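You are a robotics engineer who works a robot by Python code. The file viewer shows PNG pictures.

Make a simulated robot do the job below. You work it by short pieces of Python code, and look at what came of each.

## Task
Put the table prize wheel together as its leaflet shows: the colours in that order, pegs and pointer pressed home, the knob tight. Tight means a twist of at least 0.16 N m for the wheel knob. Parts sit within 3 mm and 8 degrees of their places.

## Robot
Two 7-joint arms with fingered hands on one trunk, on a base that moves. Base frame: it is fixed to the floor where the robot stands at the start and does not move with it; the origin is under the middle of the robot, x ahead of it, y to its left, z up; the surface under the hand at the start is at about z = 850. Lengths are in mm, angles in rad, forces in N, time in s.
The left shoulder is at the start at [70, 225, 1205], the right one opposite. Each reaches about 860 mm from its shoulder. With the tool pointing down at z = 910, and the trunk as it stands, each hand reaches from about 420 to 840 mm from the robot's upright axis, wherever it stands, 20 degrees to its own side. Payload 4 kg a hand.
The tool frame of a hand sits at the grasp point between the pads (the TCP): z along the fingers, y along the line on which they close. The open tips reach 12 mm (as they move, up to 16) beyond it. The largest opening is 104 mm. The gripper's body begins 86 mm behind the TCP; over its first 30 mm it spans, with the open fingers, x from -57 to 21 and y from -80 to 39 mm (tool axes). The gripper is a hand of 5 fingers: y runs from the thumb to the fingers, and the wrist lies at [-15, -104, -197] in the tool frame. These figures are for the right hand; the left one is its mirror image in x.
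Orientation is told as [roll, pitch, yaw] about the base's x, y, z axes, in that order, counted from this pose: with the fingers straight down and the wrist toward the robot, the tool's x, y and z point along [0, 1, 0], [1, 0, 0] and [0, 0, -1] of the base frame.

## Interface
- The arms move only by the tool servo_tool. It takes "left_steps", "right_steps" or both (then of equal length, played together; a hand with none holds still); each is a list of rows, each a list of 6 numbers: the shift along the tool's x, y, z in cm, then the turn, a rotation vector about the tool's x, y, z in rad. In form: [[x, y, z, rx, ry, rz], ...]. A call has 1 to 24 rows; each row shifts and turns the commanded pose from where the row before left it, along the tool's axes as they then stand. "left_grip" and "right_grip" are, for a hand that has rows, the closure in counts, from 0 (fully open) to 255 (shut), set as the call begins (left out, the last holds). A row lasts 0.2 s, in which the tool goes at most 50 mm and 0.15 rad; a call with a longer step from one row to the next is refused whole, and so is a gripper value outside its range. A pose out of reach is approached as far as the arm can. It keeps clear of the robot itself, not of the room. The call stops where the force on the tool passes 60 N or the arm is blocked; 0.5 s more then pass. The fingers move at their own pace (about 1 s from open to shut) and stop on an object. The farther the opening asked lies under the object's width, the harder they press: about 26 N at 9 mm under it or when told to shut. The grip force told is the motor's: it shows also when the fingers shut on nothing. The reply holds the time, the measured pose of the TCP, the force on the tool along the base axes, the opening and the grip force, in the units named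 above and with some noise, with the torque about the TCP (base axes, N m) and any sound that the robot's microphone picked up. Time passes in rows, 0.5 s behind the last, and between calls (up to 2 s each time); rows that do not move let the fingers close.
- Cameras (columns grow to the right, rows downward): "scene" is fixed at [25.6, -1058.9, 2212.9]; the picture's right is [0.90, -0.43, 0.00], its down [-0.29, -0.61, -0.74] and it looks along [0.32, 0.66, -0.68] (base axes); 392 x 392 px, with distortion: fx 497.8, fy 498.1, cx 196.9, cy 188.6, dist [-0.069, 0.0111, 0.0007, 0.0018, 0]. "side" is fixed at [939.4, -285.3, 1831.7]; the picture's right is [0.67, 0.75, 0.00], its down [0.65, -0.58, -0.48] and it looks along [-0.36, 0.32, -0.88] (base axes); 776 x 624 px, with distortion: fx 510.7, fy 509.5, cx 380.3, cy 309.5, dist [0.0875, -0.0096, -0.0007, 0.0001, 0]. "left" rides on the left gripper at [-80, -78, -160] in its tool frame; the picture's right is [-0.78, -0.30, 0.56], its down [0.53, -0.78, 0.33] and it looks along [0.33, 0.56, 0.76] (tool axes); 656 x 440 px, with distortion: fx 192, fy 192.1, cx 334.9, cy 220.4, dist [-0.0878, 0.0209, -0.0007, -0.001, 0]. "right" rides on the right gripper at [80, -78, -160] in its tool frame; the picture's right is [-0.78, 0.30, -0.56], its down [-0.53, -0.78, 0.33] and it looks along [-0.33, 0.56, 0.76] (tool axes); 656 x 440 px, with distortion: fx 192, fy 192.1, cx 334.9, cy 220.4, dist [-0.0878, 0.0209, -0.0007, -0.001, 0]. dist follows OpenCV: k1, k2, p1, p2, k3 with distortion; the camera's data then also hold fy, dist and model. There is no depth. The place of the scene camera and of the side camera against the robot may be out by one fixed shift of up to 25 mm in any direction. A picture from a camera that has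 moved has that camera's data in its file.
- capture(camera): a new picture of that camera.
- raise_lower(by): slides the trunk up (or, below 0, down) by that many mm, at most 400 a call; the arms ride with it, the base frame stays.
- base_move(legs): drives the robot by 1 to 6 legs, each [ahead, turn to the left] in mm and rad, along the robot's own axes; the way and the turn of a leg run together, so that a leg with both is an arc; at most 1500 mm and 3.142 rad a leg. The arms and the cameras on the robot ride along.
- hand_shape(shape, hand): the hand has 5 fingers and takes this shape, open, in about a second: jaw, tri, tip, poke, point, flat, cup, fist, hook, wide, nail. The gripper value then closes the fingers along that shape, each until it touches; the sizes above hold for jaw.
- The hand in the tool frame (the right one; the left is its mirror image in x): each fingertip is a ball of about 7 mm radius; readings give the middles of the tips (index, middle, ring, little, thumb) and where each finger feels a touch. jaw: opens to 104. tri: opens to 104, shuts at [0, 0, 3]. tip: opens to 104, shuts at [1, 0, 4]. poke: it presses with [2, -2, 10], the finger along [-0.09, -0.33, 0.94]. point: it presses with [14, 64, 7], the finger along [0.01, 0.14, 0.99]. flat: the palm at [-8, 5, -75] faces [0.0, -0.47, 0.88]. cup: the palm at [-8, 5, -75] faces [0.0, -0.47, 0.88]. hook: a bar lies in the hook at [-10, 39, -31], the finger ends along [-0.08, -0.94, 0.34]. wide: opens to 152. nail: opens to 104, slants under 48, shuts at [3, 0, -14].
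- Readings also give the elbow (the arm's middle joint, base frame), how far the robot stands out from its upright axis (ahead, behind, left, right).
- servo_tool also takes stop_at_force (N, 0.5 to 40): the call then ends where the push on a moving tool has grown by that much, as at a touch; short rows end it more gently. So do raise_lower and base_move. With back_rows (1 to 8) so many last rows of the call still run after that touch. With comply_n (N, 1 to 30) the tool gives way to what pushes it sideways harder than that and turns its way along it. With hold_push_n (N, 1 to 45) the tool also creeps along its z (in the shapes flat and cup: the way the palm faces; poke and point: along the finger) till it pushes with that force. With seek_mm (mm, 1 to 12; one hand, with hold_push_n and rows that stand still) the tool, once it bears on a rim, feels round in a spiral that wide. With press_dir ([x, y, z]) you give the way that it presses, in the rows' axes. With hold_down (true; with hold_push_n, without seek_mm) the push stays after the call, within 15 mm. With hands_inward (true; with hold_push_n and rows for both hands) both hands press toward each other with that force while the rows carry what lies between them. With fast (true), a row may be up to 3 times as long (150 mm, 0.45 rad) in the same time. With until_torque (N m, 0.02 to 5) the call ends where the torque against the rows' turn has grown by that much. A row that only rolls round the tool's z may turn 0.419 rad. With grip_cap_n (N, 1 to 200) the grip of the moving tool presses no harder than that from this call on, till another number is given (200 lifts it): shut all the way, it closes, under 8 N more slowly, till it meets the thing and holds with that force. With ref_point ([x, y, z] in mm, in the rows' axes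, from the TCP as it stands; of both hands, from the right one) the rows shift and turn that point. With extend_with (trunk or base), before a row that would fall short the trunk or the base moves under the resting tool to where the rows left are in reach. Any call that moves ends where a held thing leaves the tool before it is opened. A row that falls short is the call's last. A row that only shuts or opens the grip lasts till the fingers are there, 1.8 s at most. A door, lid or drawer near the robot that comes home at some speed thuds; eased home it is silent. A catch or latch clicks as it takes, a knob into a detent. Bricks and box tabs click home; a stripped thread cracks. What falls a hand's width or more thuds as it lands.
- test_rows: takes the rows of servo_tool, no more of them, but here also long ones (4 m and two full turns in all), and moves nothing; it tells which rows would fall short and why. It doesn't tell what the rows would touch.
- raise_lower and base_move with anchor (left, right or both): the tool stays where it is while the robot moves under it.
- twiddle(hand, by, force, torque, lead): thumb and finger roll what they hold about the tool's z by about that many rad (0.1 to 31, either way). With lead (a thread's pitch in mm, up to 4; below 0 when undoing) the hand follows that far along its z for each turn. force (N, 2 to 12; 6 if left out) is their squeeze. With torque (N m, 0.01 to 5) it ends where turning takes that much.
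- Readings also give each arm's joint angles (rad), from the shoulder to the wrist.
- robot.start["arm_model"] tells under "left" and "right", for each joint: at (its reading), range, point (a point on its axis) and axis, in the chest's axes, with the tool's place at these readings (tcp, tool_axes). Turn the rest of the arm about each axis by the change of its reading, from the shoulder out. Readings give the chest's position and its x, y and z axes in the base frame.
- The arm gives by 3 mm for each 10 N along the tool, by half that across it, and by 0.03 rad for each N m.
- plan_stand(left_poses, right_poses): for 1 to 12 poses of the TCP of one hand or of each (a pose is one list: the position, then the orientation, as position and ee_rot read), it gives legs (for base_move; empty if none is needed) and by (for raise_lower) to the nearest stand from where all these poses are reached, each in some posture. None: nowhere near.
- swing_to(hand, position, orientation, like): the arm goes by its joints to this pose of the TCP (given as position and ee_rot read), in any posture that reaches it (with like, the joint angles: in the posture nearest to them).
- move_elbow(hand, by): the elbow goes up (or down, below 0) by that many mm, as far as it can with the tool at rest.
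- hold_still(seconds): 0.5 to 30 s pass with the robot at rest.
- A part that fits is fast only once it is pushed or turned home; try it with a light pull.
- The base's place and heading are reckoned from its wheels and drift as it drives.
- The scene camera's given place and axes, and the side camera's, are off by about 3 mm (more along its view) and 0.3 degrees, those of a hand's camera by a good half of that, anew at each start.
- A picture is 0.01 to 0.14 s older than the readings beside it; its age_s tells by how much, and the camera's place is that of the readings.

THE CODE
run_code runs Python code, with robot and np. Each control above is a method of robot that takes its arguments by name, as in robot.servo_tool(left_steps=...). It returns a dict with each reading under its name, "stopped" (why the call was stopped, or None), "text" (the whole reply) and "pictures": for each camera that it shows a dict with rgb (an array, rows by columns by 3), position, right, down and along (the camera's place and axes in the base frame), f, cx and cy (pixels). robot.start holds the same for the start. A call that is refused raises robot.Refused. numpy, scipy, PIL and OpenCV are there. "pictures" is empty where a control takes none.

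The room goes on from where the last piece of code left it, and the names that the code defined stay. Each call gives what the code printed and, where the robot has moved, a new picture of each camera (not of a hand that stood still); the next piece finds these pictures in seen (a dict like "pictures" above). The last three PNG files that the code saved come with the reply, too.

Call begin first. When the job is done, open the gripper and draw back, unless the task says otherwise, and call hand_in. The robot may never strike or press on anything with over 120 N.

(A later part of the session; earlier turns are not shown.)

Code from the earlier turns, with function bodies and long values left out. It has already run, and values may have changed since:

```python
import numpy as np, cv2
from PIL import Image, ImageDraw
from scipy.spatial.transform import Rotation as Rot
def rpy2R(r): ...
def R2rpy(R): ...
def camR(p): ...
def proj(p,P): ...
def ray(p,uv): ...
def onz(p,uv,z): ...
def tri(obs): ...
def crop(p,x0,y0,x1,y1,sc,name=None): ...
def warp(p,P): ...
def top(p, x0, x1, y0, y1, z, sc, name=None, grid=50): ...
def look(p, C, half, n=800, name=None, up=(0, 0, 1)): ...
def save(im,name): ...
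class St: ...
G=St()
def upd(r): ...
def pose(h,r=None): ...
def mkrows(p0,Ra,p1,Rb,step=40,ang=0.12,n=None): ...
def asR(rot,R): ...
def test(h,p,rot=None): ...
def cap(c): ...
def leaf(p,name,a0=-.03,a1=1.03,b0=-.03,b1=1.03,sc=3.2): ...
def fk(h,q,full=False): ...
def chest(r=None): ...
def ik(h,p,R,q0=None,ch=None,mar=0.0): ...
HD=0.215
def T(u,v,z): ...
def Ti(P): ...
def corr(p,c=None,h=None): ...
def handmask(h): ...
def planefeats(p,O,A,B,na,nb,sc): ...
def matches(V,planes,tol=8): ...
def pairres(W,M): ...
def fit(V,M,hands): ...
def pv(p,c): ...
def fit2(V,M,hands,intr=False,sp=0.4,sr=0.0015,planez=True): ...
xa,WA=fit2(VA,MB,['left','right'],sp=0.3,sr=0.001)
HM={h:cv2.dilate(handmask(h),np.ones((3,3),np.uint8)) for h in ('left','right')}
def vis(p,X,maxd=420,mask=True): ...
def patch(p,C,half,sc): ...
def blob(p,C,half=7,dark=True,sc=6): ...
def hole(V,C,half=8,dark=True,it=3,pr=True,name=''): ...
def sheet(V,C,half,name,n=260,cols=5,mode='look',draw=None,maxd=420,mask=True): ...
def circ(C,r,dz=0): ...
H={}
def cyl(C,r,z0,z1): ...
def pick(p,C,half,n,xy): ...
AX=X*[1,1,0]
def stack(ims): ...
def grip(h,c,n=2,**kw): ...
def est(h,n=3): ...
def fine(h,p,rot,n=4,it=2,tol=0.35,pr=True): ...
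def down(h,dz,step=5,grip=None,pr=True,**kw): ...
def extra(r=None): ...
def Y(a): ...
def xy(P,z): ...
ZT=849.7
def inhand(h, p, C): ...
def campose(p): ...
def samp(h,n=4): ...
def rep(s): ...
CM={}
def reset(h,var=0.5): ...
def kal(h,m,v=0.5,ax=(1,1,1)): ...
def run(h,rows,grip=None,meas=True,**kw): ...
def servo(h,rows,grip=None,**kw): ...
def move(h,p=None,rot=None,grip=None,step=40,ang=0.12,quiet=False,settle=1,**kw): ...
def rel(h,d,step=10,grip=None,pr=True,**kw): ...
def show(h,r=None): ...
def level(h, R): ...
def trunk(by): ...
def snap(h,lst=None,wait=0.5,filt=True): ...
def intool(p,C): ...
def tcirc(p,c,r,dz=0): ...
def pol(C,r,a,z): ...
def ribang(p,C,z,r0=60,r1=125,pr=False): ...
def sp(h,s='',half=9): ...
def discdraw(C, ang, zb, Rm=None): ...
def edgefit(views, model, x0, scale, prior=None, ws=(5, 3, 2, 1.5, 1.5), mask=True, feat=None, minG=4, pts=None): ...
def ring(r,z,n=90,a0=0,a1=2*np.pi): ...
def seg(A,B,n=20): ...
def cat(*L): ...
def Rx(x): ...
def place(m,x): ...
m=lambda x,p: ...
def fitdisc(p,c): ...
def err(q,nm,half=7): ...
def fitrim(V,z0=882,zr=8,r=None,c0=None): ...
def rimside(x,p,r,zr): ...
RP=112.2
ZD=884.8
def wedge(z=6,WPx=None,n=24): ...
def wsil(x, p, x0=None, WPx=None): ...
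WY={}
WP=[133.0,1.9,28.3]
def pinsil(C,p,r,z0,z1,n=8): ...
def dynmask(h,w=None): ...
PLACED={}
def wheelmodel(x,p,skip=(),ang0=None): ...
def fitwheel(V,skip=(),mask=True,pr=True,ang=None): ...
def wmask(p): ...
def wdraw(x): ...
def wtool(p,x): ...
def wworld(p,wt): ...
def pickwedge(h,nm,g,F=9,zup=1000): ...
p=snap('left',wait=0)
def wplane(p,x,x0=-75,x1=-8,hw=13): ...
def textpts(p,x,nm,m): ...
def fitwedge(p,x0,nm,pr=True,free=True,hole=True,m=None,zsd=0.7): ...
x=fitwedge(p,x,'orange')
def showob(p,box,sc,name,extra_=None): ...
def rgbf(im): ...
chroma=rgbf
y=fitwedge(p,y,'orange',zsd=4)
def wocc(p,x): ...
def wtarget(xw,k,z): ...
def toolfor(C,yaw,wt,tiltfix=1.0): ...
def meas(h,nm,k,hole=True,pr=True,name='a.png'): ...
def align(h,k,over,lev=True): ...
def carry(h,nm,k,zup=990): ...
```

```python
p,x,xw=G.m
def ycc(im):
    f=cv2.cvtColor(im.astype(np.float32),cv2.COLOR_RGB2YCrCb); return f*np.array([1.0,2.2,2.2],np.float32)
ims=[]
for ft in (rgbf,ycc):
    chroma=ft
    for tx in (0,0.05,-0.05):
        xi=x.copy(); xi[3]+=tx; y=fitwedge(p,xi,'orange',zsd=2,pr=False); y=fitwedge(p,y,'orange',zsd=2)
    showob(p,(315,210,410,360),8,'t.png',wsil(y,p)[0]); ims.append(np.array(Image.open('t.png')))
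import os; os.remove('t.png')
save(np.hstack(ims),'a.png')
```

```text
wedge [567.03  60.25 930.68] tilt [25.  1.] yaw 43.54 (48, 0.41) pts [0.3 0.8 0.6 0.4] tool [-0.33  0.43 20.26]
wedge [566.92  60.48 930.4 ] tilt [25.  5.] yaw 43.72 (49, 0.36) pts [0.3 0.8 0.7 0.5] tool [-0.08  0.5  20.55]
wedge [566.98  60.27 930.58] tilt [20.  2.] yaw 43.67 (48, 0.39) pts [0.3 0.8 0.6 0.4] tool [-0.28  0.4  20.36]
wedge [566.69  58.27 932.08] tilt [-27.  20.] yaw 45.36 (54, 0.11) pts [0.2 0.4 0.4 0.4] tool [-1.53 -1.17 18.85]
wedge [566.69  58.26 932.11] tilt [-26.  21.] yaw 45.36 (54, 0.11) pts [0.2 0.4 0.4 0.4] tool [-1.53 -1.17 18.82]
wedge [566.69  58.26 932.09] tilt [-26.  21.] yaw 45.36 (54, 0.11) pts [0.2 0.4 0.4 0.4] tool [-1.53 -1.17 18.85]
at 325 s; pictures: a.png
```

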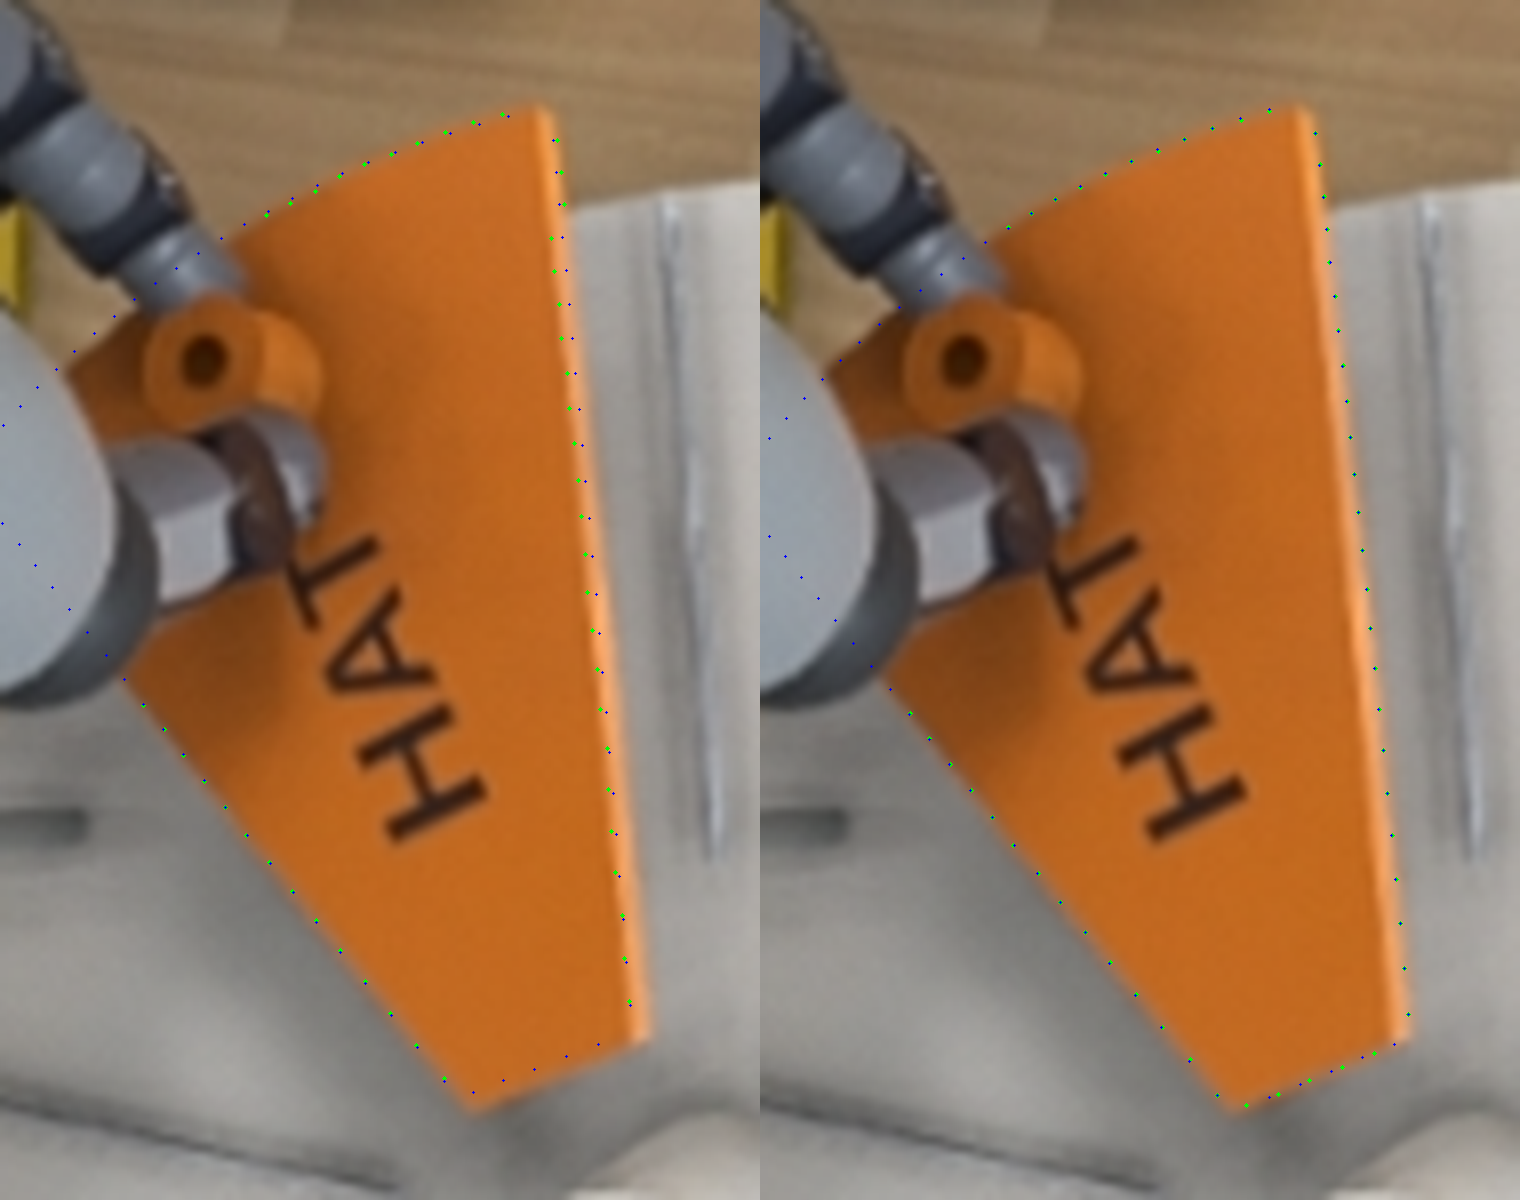

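```python
def fitbest(p,x0,nm,pr=True,hole=True,zsd=1.5,free=True,m=None):
    global chroma
    best=None
    for ft in (ycc,rgbf):
        chroma=ft
        try:
            y=fitwedge(p,x0,nm,pr=False,zsd=zsd,hole=hole,free=free,m=m); y=fitwedge(p,y,nm,pr=False,zsd=zsd,hole=hole,free=free,m=m)
        except Exception as e: print(e); continue
        sc=(G.fit[1]+0.1)/max(G.fit[0],1)**2*(1 if ft is ycc else 1.15)
        if best is None or sc<best[0]: best=(sc,y,G.fit,ft.__name__)
    x=best[1]
    if pr: print('wedge',Ti(x[:3]),'tilt',(x[3:5]*1000).round(0),'yaw %.2f'%np.degrees(x[5]),best[2:],'tool',intool(p,x[:3]))
    return x
def meas(h,nm,k,hole=True,pr=True,name='a.png'):
    p=snap(h); x=fitbest(p,wworld(p,G.wt),nm,pr=pr,hole=hole); G.wt=wtool(p,x)
    xw=fitwheel([p],skip=(k,),mask=wocc(p,x),pr=pr); G.ang=xw[3]
    C,yaw=wtarget(xw,k,x[2]); dy=(np.degrees(x[5]-yaw)+180)%360-180; G.off=(np.linalg.norm((x[:3]-C)[:2]),dy,x[2]-xw[2]-8,np.linalg.norm(x[3:5]))
    print('  off uv',Ti(x[:3]-C)[:2],'dyaw %.2f'%dy,'over disc %.1f'%(x[2]-xw[2]-8))
    dr=wdraw(x)+[seg(pol(xw,20,np.radians(xw[3]+45*k+s),xw[2]+11),pol(xw,160,np.radians(xw[3]+45*k+s),xw[2]+11),2)[0] for s in (-22.5,22.5)]
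    G.im=sheet([p],x[:3]+Rx(x)@[-25,0,0],85,name,n=700,mask=False,draw=dr)
    G.m=(p,x,xw); return p,x,xw
G.wt=wtool(p,y)
meas('left','orange',1); align('left',1,37); meas('left','orange',1)
if G.off[0]>0.4 or abs(G.off[1])>0.5: align('left',1,36); meas('left','orange',1)
```

```text
wedge [566.7   58.29 932.13] tilt [-24.  21.] yaw 45.33 ((54, 0.12), 'ycc') tool [-1.52 -1.15 18.8 ]
wheel [483.42 -15.   884.83] ang -3.20 (134, 0.17)
  off uv [-0.36 -1.5 ] dyaw 3.53 over disc 39.3
wedge [567.19  59.41 929.6 ] tilt [-4. -5.] yaw 37.08 ((53, 0.11), 'ycc') tool [-1.67 -1.33 18.89]
wheel [483.32 -14.87 884.51] ang -3.14 (131, 0.07)
  off uv [ 0.29 -0.58] dyaw -4.77 over disc 37.1
wedge [566.89  60.09 928.4 ] tilt [ 1. -1.] yaw 41.62 ((53, 0.11), 'ycc') tool [-1.81 -1.42 18.91]
wheel [483.37 -14.87 884.63] ang -3.03 (130, 0.09)
  off uv [ 0.09 -0.08] dyaw -0.35 over disc 35.8
at 329 s; pictures: scene, left, side, a.png
```

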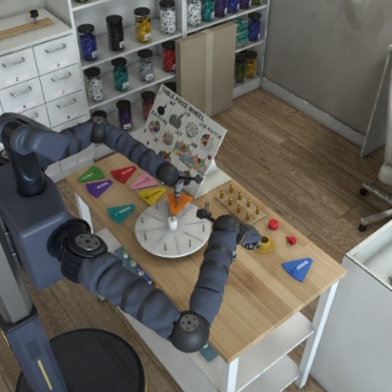

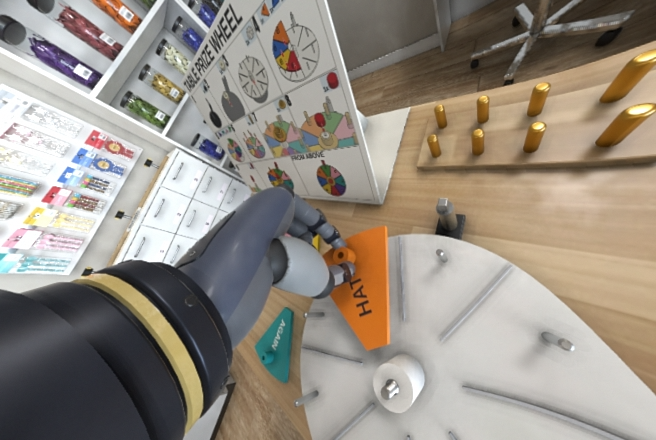

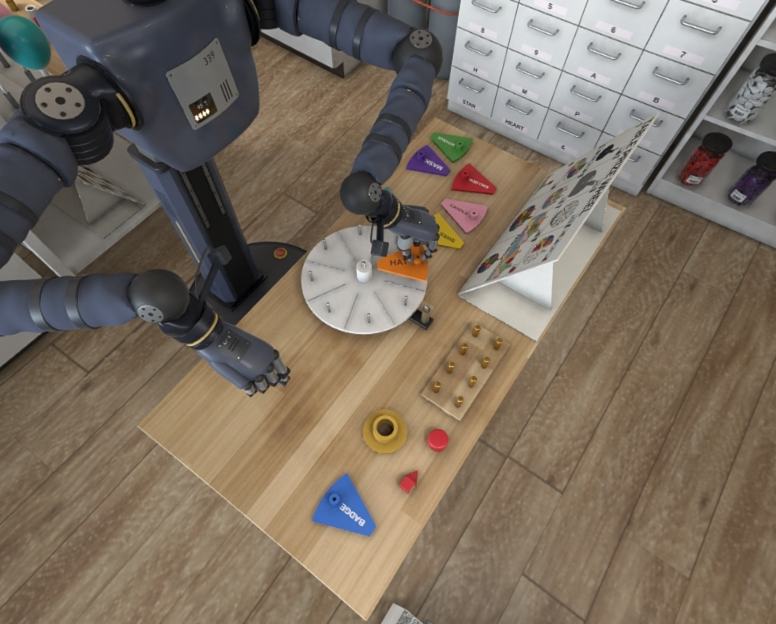

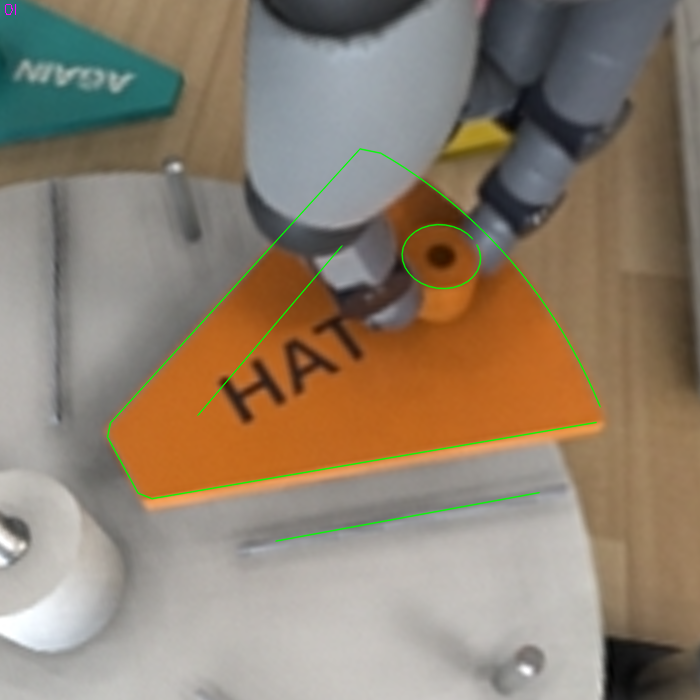

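```python
def vdown(h,dz,step=1.5,pr=True,**kw):
    # straight down in the world, whatever the tool's tilt
    n=int(max(1,np.ceil(abs(dz)/step))); R=CM[h][1]; row=list(np.r_[R.T@[0,0,-dz/n/10],0,0,0]); c0=[a.copy() for a in CM[h]]
    for i in range(0,n,24):
        r=run(h,[row]*min(24,n-i),**kw)
        if r['stopped']:
            if 'now the measured' not in r['stopped']: CM[h]=[xy(c0[0],r[h+'_position'][2]),c0[1],np.r_[c0[2][:2]+.05,.5]]
            break
    if pr or r['stopped']: show(h)
    return r
vdown('left',14,1.2,stop_at_force=3); meas('left','orange',1)
```

```text
left uvz [567.7  59.9 932.7] cmd [566.5  61.6 933.3] rot [0.014, -0.033, 0.763] F [0.0, -0.4, -0.9] T [0.01, 0.01, 0.01] w 9.5 gf 9.0 stop: None
   >> left_touch: [[-2.7, 8.5, 4.0], -, -, -, [-1.7, -9.8, 3.5]]
wedge [567.67  59.15 914.27] tilt [ -1. -10.] yaw 45.26 ((54, 0.1), 'ycc') tool [-2.74 -1.54 18.86]
wheel [483.49 -15.2  885.01] ang -3.11 (125, 0.08)
  off uv [ 0.66 -0.58] dyaw 3.37 over disc 21.3
at 332 s; pictures: scene, left, side, a.png
```

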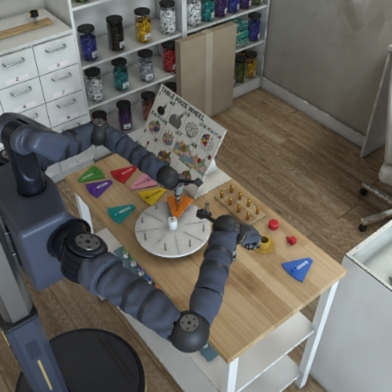

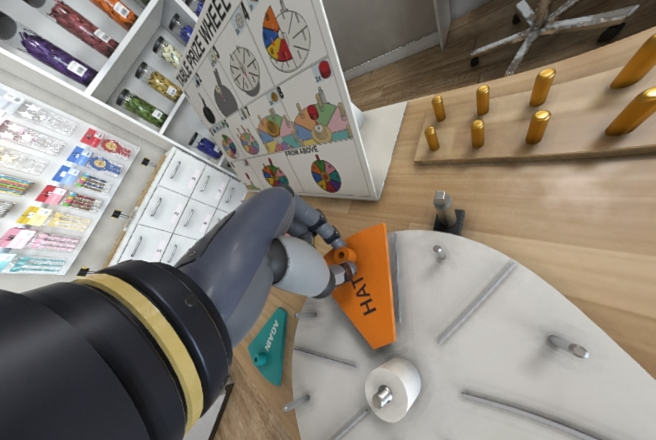

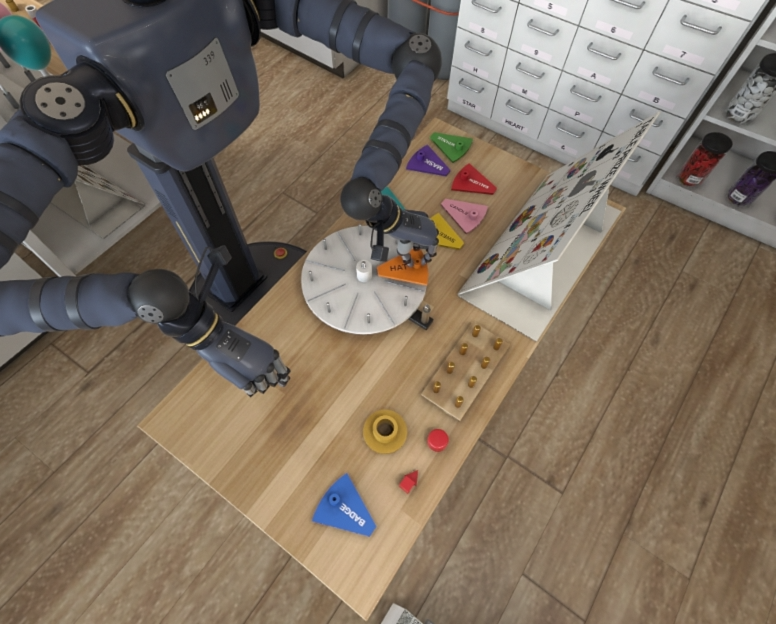

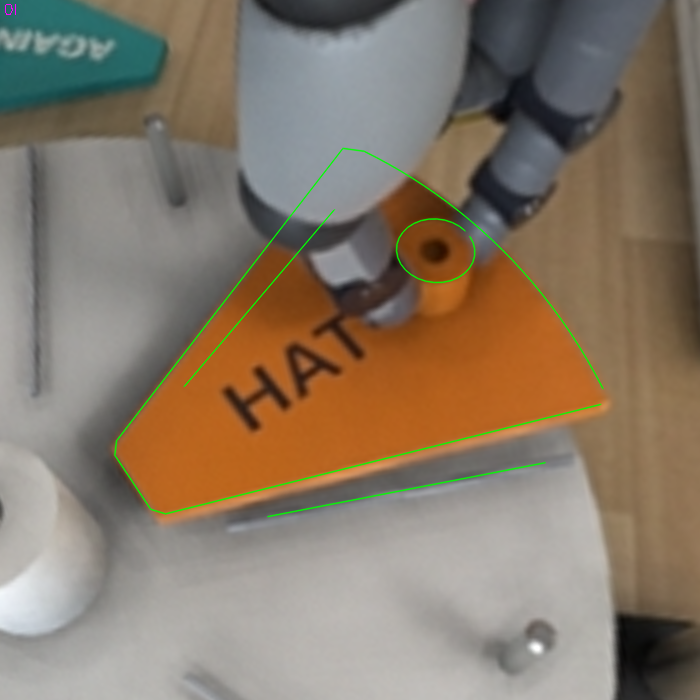

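```python
for i in range(8):
    p=snap('left'); x=fitbest(p,wworld(p,G.wt),'orange',pr=False); G.wt=wtool(p,x); f=G.r['left_fingertips']
    print(G.r['clock'],'yaw %.2f'%np.degrees(x[5]),(x[3:5]*1000).round(0),G.wt[0],f[0],f[4],G.r['left_grip_force'])
```

```text
332.5 yaw 45.27 [ 1. -9.] [-2.75 -1.54 18.78] [-1.7, 12.0, 4.5] [-2.1, -14.3, 2.6] 9.2
333.1 yaw 45.36 [-1. -7.] [-2.68 -1.56 18.89] [-1.7, 12.0, 4.5] [-2.1, -14.3, 2.6] 8.4
333.6 yaw 43.11 [ 2. -5.] [-2.18 -1.54 18.86] [-1.7, 12.0, 4.5] [-1.5, -13.9, 4.0] 8.7
334.1 yaw 43.18 [-1. -5.] [-2.19 -1.57 18.89] [-1.7, 12.0, 4.5] [-1.5, -13.9, 4.0] 9.1
334.6 yaw 43.12 [ 1. -5.] [-2.19 -1.53 18.88] [-1.7, 12.0, 4.5] [-1.5, -13.9, 4.0] 9.1
335.1 yaw 43.83 [ 3. -5.] [-2.33 -1.55 18.84] [-1.7, 12.0, 4.5] [-2.4, -13.7, 2.6] 9.4
335.6 yaw 44.45 [-1. -7.] [-2.5  -1.58 18.91] [-1.7, 12.0, 4.5] [-2.4, -13.7, 2.6] 9.2
336.1 yaw 44.48 [ 1. -5.] [-2.47 -1.58 18.88] [-1.7, 12.0, 4.5] [-2.4, -13.7, 2.6] 8.8
at 336 s; pictures: scene, side
```

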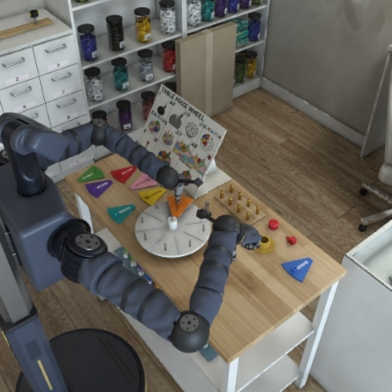

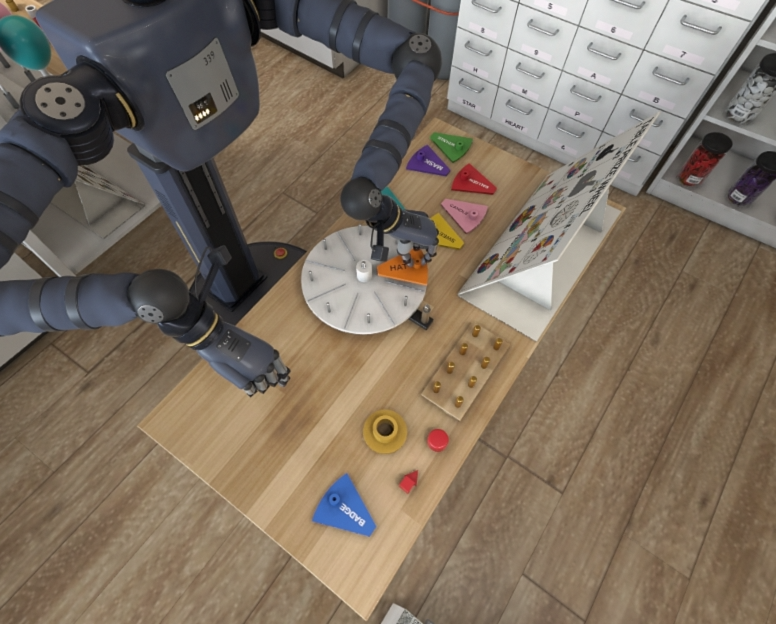

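```python
def yawfix(h,deg,dz=0):
    p,x,xw=G.m; Rz=Rot.from_rotvec([0,0,np.radians(deg)]).as_matrix(); c=CM[h][0]+CM[h][1]@G.wt[0]
    P=c+Rz@(CM[h][0]-c)-[0,0,dz]; return move(h,P,Rz@CM[h][1],step=4,ang=0.03,quiet=True,settle=0)
vdown('left',15.5,2,stop_at_force=3); meas('left','orange',1,hole=False)
if abs(G.off[1])>0.5: yawfix('left',-G.off[1]); meas('left','orange',1,hole=False)
vdown('left',8,1,stop_at_force=2.5); meas('left','orange',1,hole=False); show('left')
```

```text
left uvz [565.4  63.  917.3] cmd [566.6  61.7 917.6] rot [0.014, -0.033, 0.763] F [0.3, 0.8, -0.8] T [0.0, -0.03, -0.02] w 9.5 gf 9.3 stop: None
   >> left_touch: [[-1.5, 8.7, 4.3], -, -, -, [-1.9, -9.1, 2.7]]
wedge [567.42  59.63 898.49] tilt [  5. -11.] yaw 44.40 ((54, 0.11), 'ycc') tool [-2.5  -1.51 19.08]
wheel [484.02 -15.35 884.44] ang -2.97 (124, 0.09)
  off uv [ 0.06 -0.14] dyaw 2.37 over disc 6.1
wedge [567.22  59.66 898.57] tilt [ 4. -6.] yaw 42.27 ((54, 0.12), 'ycc') tool [-2.49 -1.54 19.  ]
wheel [483.76 -15.37 884.88] ang -2.95 (126, 0.15)
  off uv [ 0.14 -0.12] dyaw 0.22 over disc 5.7
left uvz [566.1  62.4 911.3] cmd [566.5  61.9 911.3] rot [0.015, -0.032, 0.722] F [-0.6, -0.8, 1.8] T [-0.08, 0.05, 0.01] w 9.4 gf 8.7 stop: stopped in row 8 (left hand): the force on the tool changed by as much as was asked; the commanded pose now lies on the row's line, as far along as the tool got
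   >> left_touch: [[-2.2, 7.3, 4.0], -, -, -, [-2.9, -10.7, 5.1]]
wedge [567.22  59.4  892.34] tilt [-14.   9.] yaw 42.30 ((54, 0.13), 'ycc') tool [-2.64 -1.77 19.11]
wheel [484.36 -15.78 884.18] ang -2.74 (124, 0.19)
  off uv [-0.18 -0.27] dyaw 0.04 over disc 0.2
left uvz [565.8  63.1 910.7] cmd [566.5  62.  911.5] rot [0.013, -0.032, 0.724] F [0.54, 0.03, 1.32] T [-0.05, 0.04, -0.01] w 9.4 gf 8.6 stop: None
   >> left_touch: [[-2.4, 7.4, 4.5], -, -, -, [-3.5, -10.3, 4.8]]
at 343 s; pictures: scene, left, side, a.png
```

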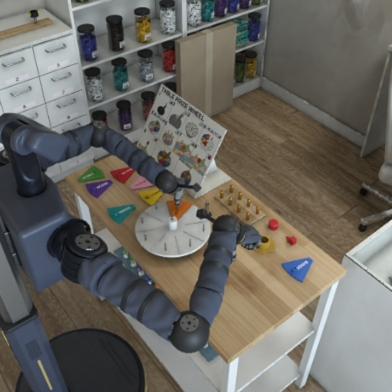

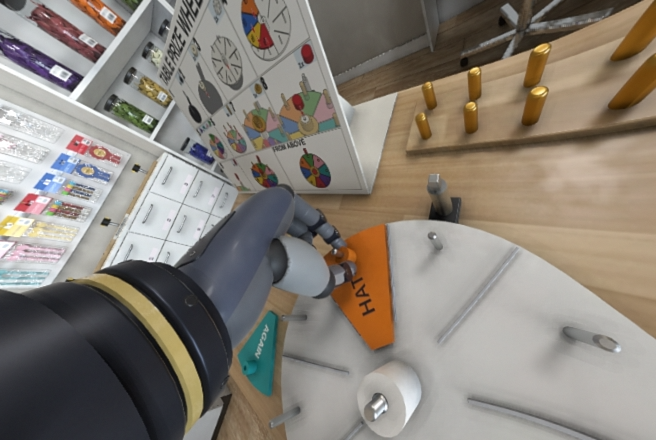

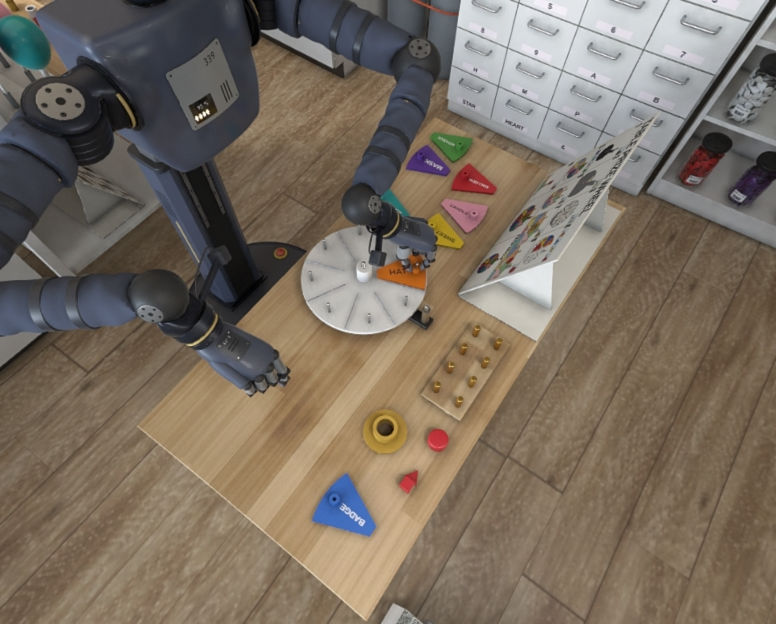

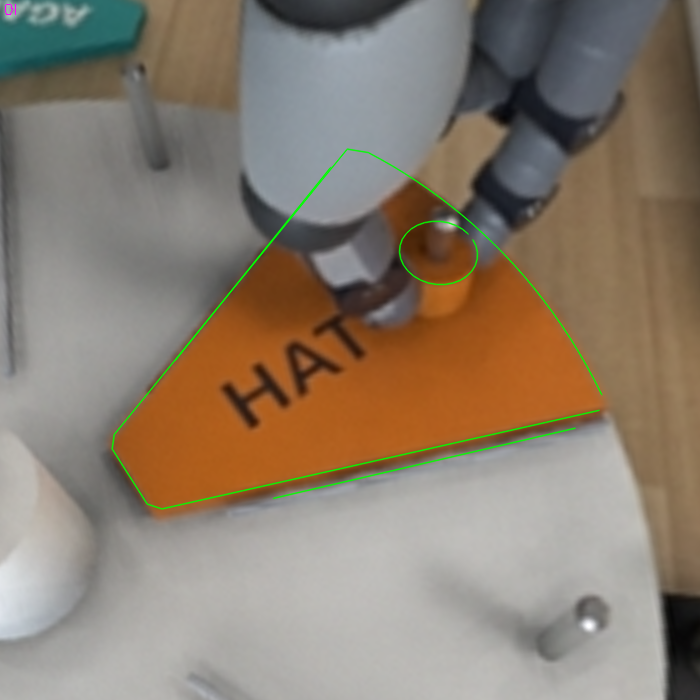

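```python
def release(h,c=168,up=45):
    grip(h,c,4); vdown(h,-up,8,pr=False)
def checkw(h,nm,k,name='a.png'):
    p=snap(h); xw=fitwheel([p],skip=(k,),pr=False); G.ang=xw[3]; C,yaw=wtarget(xw,k,xw[2]+8)
    x=fitbest(p,np.r_[C,0,0,yaw],nm,hole=False,m=HM[h]); print('  off',Ti(x[:3]-C),'dyaw %.2f'%((np.degrees(x[5]-yaw)+180)%360-180),'wheel',Ti(xw[:3]),'%.2f'%xw[3])
    sheet([p],x[:3]+Rx(x)@[-25,0,0],85,name,n=700,mask=False,draw=wdraw(np.r_[C,0,0,yaw])); return p
release('left'); PLACED[1]='orange'; checkw('left','orange',1)
def reach(h,P,yaw,dz=0):
    c,Rc=chest(); c=np.array([0,0,1205.+dz])
    best=None
    for q0 in (G.r[h+'_joint angles'],):
        q,e,m=ik(h,P,Y(yaw),q0=q0,ch=(c,Rc))
    return '%5.2f'%m if e<1 else '(%3d)'%e
KK=dict(green=0,orange=1,blue=2,yellow=3,red=4,purple=5,teal=6,pink=7)
for nm in ('blue','yellow','red','purple','teal','pink','green'):
    h='right' if nm=='blue' else 'left'; C,yaw=wtarget([*AX[:2],ZD,G.ang],KK[nm],930); d=(yaw-WY[nm]+np.pi)%(2*np.pi)-np.pi
    for dz in (0,100):
        print(nm,'turn %.2f'%d,dz,[(g,reach(h,xy(H[nm],880),g,dz),reach(h,C,g+d,dz)) for g in ((0,0.5) if nm=='blue' else (-0.7,0) if d>0.3 else (0,))])
```

```text
wedge [565.98  60.43 893.38] tilt [-4. 29.] yaw 43.42 ((53, 0.14), 'ycc') tool [-2.21 -3.16 62.71]
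  off [-0.85  0.21  0.63] dyaw 1.06 wheel [483.93 -15.38 884.75] -2.64
blue turn -1.62 0 [(0, ' 0.94', ' 0.00'), (0.5, ' 0.60', ' 0.09')]
blue turn -1.62 100 [(0, ' 0.67', '(  4)'), (0.5, '(  5)', ' 0.09')]
yellow turn -0.84 0 [(0, ' 0.46', ' 0.22')]
yellow turn -0.84 100 [(0, ' 0.64', ' 0.36')]
red turn -0.14 0 [(0, ' 0.54', ' 0.21')]
red turn -0.14 100 [(0, ' 0.71', ' 0.36')]
purple turn 0.73 0 [(-0.7, ' 0.39', ' 0.37'), (0, ' 0.16', ' 0.16')]
purple turn 0.73 100 [(-0.7, ' 0.57', ' 0.39'), (0, ' 0.37', ' 0.18')]
teal turn 1.54 0 [(-0.7, ' 0.10', ' 0.08'), (0, '(  3)', '( 11)')]
teal turn 1.54 100 [(-0.7, ' 0.31', ' 0.08'), (0, ' 0.22', '( 17)')]
pink turn -0.84 0 [(0, ' 0.72', ' 0.62')]
pink turn -0.84 100 [(0, ' 0.89', ' 0.59')]
green turn -0.06 0 [(0, ' 0.51', ' 0.66')]
green turn -0.06 100 [(0, ' 0.69', ' 0.63')]
at 347 s; pictures: scene, left, side, a.png
```

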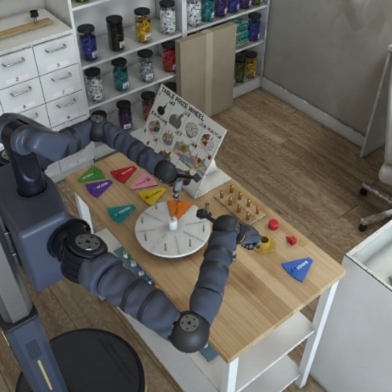

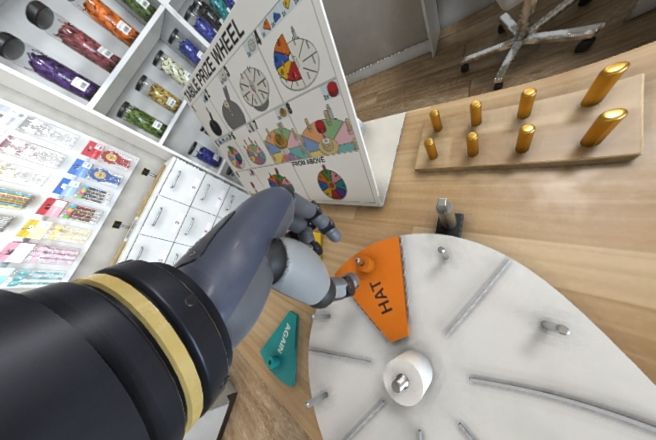

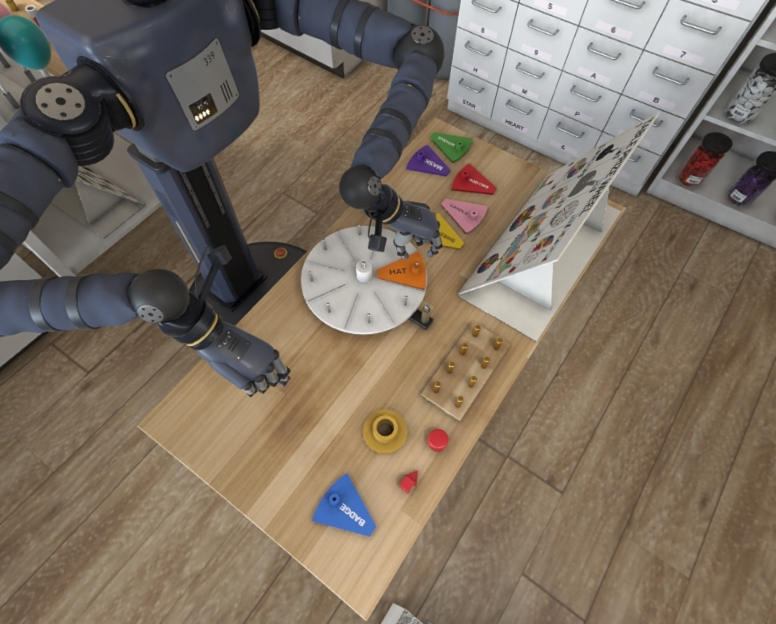

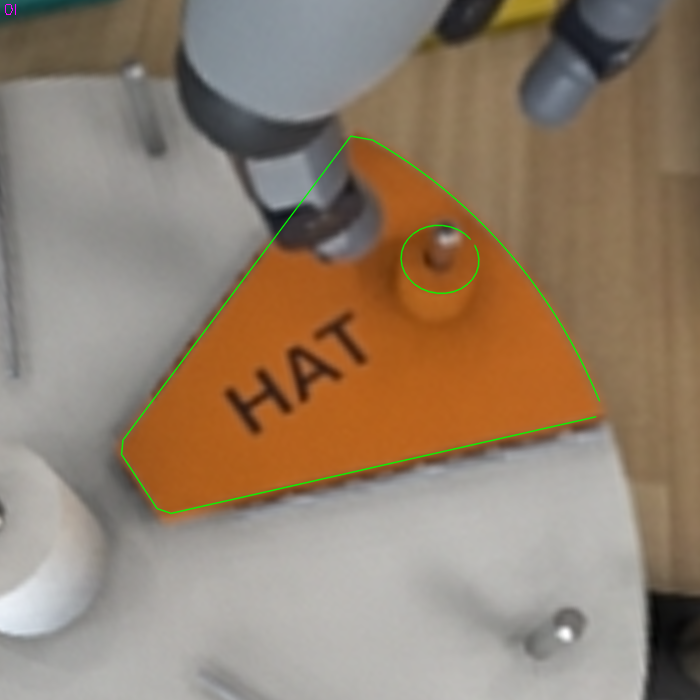

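```python
def spin(h,deg,y0,zt=921,F=8,op=120):
    move(h,xy(CM[h][0],max(CM[h][0][2],985)),None,quiet=True,settle=0)
    R=Y(y0); move(h,xy(AX,985),R,grip=op,quiet=True); level(h,R)
    move(h,xy(AX,965),R,step=10,quiet=True); p=snap(h); xw=fitwheel([p]); G.ang=xw[3]
    move(h,xy(xw,zt),R,step=6,quiet=True,stop_at_force=5); show(h)
    grip(h,255,5,grip_cap_n=6); grip(h,255,1,grip_cap_n=F); show(h)
    move(h,None,Y(y0+np.radians(deg)),ang=0.09,quiet=True,settle=2); show(h)
    grip(h,op,4); vdown(h,-60,10,pr=False); G.ang+=deg
    p=snap(h); 
    best=None
    for da in (-4,-2,0,2,4):
        x=fitwheel([p],pr=False,ang=G.ang+da); n=G.fit[0]
        if best is None or n>best[0]: best=(n,x)
    G.ang=best[1][3]; xw=fitwheel([p]); G.ang=xw[3]
    sheet([p],xy(AX,895),150,'a.png',n=700,mask=False,draw=[circ(pol(xw,RP,np.radians(xw[3]+45*k),925),3) for k in range(8)])
spin('left',92.6,-0.95)
```

```text
wheel [483.8  -14.69 884.35] ang -2.81 (209, 0.08)
left uvz [483.8 -14.2 922.1] cmd [483.8 -14.6 921.2] rot [-0.003, -0.002, -0.947] F [-0.1, -0.1, 0.9] T [0.0, 0.01, 0.0] w 53.0 gf 0.0 stop: None
left uvz [482.7 -14.5 921.1] cmd [483.8 -14.6 921.2] rot [-0.003, -0.002, -0.947] F [-0.27, -0.08, 0.04] T [-0.01, -0.03, 0.04] w 25.2 gf 8.0 stop: None
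   >> left_touch: [[-1.3, 16.3, 3.8], -, -, -, [0.5, -14.1, 2.9]]
left uvz [482.9 -14.9 922.4] cmd [483.3 -14.8 921.9] rot [-0.003, 0.003, 0.668] F [0.22, -0.07, 0.54] T [-0.01, 0.0, -0.02] w 24.8 gf 8.6 stop: None
   >> left_touch: [[-0.7, 15.6, 3.2], -, -, -, [0.0, -14.2, 3.0]]
wheel [483.11 -14.42 884.4 ] ang 88.19 (204, 0.09)
at 367 s; pictures: scene, left, side, a.png
```

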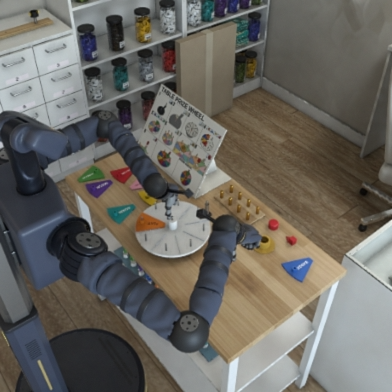

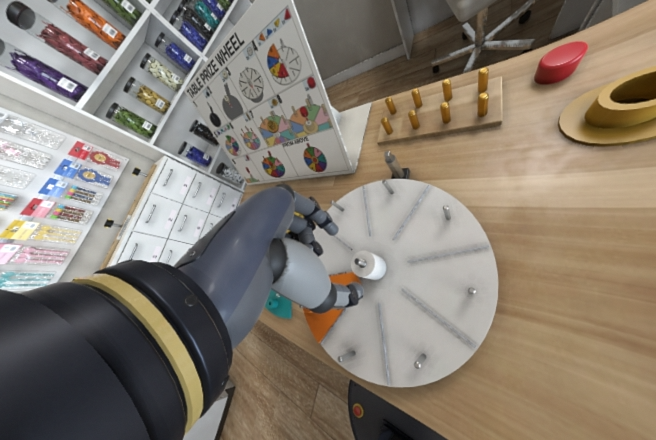

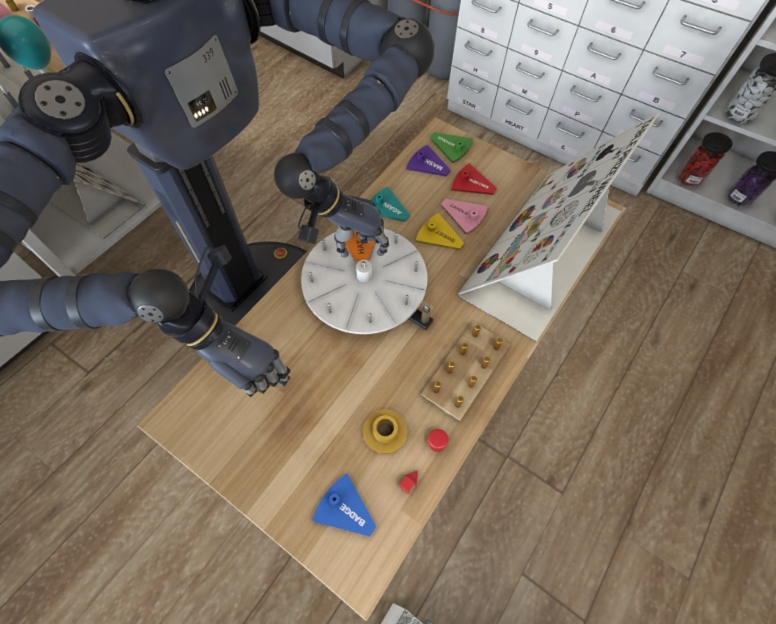

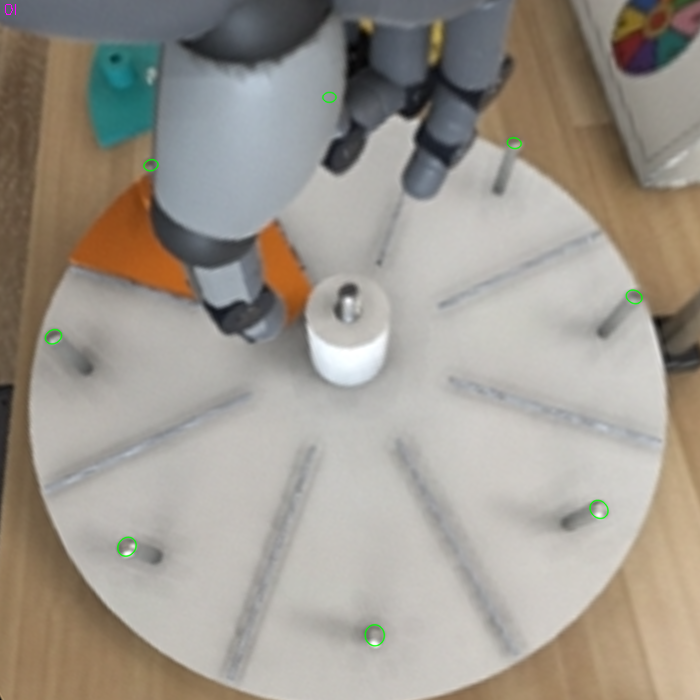

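```python
move('left',T(500,330,1000),Y(0),quiet=True)
trunk(1295-G.r['chest position'][2]); print(G.r['chest position'])
def pickwedge(h,nm,g,F=9,zup=985):
    R=Y(g); c=H[nm]
    move(h,xy(CM[h][0],max(zup,CM[h][0][2])),None,quiet=True,settle=0)
    move(h,xy(c,zup),R,grip=168,quiet=True); move(h,xy(c,905),R,step=25,quiet=True); level(h,R)
    move(h,xy(c,886),R,step=8,quiet=True); p=snap(h); c2,_=blob(p,c,7); print('seen',Ti(c2-c),'tool',intool(p,c2))
    assert np.linalg.norm(c2-c)<3
    level(h,R); move(h,xy((c2+c)/2,875),R,step=4,quiet=True); p=snap(h); c3,_=blob(p,c2,7); print('seen',Ti(c3-c),'tool',intool(p,c3))
    CM[h][0]=p['tp'].copy(); move(h,xy(c3,868.6),R,step=3,quiet=True); p=snap(h); x=fitbest(p,np.r_[c3[:2],ZT,0,0,WY[nm]],nm,free=False); show(h)
    grip(h,255,5,grip_cap_n=6); grip(h,255,2,grip_cap_n=F); show(h)
    p=snap(h,wait=0); x=fitbest(p,x,nm); G.wt=wtool(p,x); ims=[sheet([p],x[:3],90,None,n=500,mask=False,draw=wdraw(x))]
    down(h,-12,4,pr=False); p=snap(h); x=fitbest(p,wworld(p,G.wt),nm); G.wt=wtool(p,x)
    upd(robot.hold_still(seconds=1.5)); p=snap(h,wait=0); x=fitbest(p,wworld(p,G.wt),nm); G.wt=wtool(p,x); show(h)
    ims.append(sheet([p],x[:3],90,None,n=500,mask=False,draw=wdraw(x))); save(np.hstack(ims),'a.png')
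pickwedge('right','blue',0.0)
```

```text
[-0.2, -0.2, 1288.7]
seen [ 0.21 -0.02  0.  ] tool [ 0.25  0.49 18.44]
seen [-0.04 -0.23  0.  ] tool [-0.11 -0.36  5.11]
wedge [ 710.93 -404.67  849.82] tilt [1. 3.] yaw 180.21 ((36, 0.12), 'ycc') tool [-0.77 -0.44 18.8 ]
right uvz [ 711.7 -403.1  868.5] cmd [ 711.3 -403.9  868.6] rot [0.0, -0.002, 0.001] F [-0.46, 0.1, 0.9] T [0.01, -0.02, 0.0] w 34.5 gf 0.0 stop: None
   >> right_touch: [[2.3, 26.2, 12.4], -, -, -, -]
right uvz [ 711.4 -403.3  868.9] cmd [ 711.3 -403.9  868.6] rot [0.0, -0.002, 0.001] F [-0.33, 0.12, 2.14] T [0.01, -0.05, -0.03] w 9.1 gf 8.9 stop: None
   >> right_touch: [[1.4, 8.0, 5.6], -, -, -, [-0.3, -9.8, 2.9]]
wedge [ 710.47 -404.34  848.55] tilt [36.  5.] yaw 180.55 ((42, 0.12), 'ycc') tool [-0.5  -0.99 20.13]
wedge [ 712.24 -405.12  858.19] tilt [57. 11.] yaw -179.93 ((42, 0.12), 'ycc') tool [-1.13  0.65 22.63]
wedge [ 712.26 -405.11  858.16] tilt [59. 12.] yaw -179.96 ((42, 0.11), 'ycc') tool [-1.12  0.67 22.65]
right uvz [ 712.9 -404.   880. ] cmd [ 711.6 -403.9  880.8] rot [-0.002, -0.001, 0.001] F [-0.03, -0.06, -0.41] T [-0.06, 0.01, 0.0] w 9.1 gf 9.1 stop: None
   >> right_touch: [[0.9, 6.9, 4.3], -, -, -, [0.2, -10.0, 3.1]]
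at 386 s; pictures: scene, right, left, side, a.png
```

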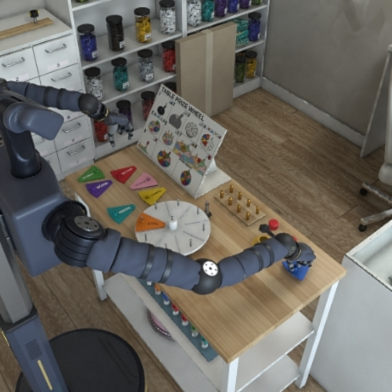

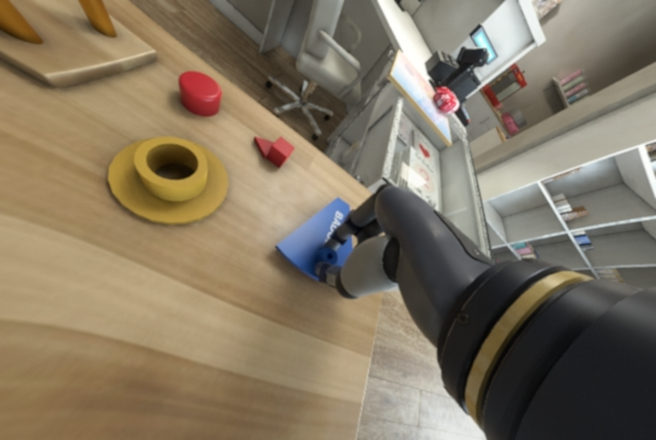

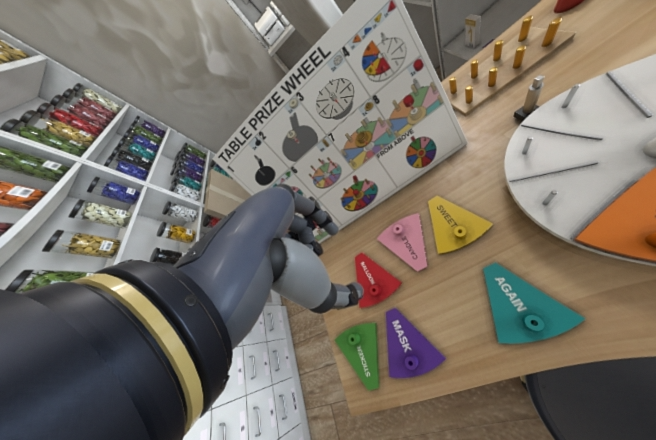

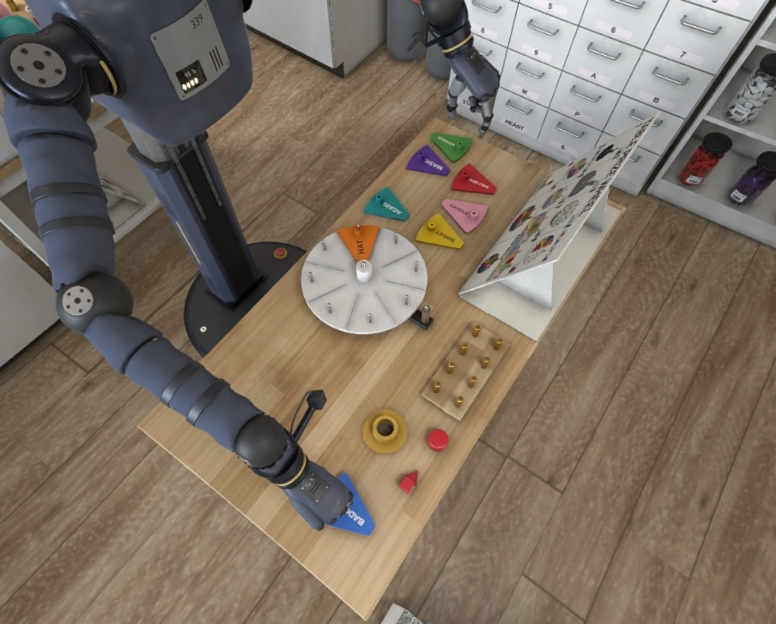

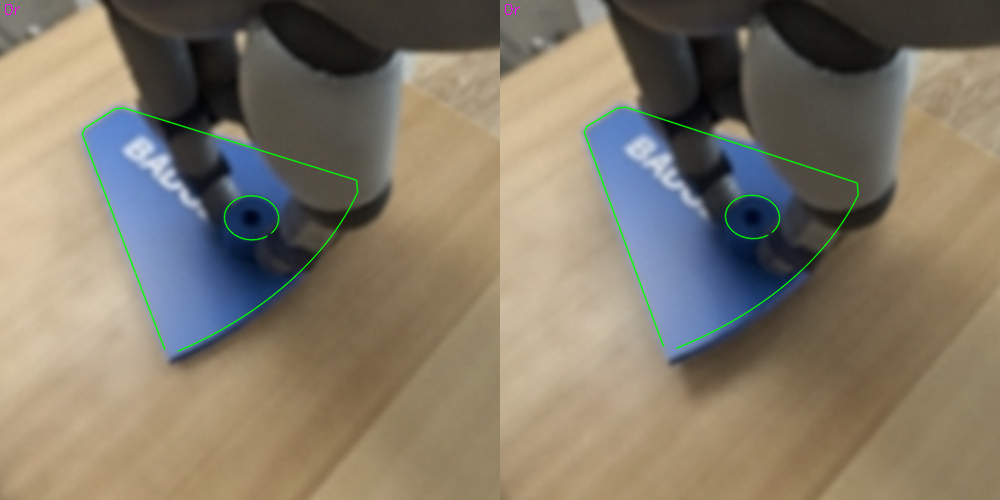

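```python
p=snap('right',wait=0)
im=np.ascontiguousarray(crop(p,265,175,395,305,8))
for u in range(270,395,10):
    cv2.line(im,((u-265)*8+4,0),((u-265)*8+4,12),(255,0,0),1); cv2.putText(im,str(u),((u-265)*8-8,26),0,.45,(255,0,0),1)
for v in range(180,305,10):
    cv2.line(im,(0,(v-175)*8+4),(12,(v-175)*8+4),(255,0,0),1); cv2.putText(im,str(v),(14,(v-175)*8+8),0,.45,(255,0,0),1)
for u in range(270,395,10):
    for v in range(180,305,10): cv2.circle(im,((u-265)*8+4,(v-175)*8+4),1,(255,255,0),-1)
save(im,'a.png')
```

```text
at 386 s; pictures: a.png
```

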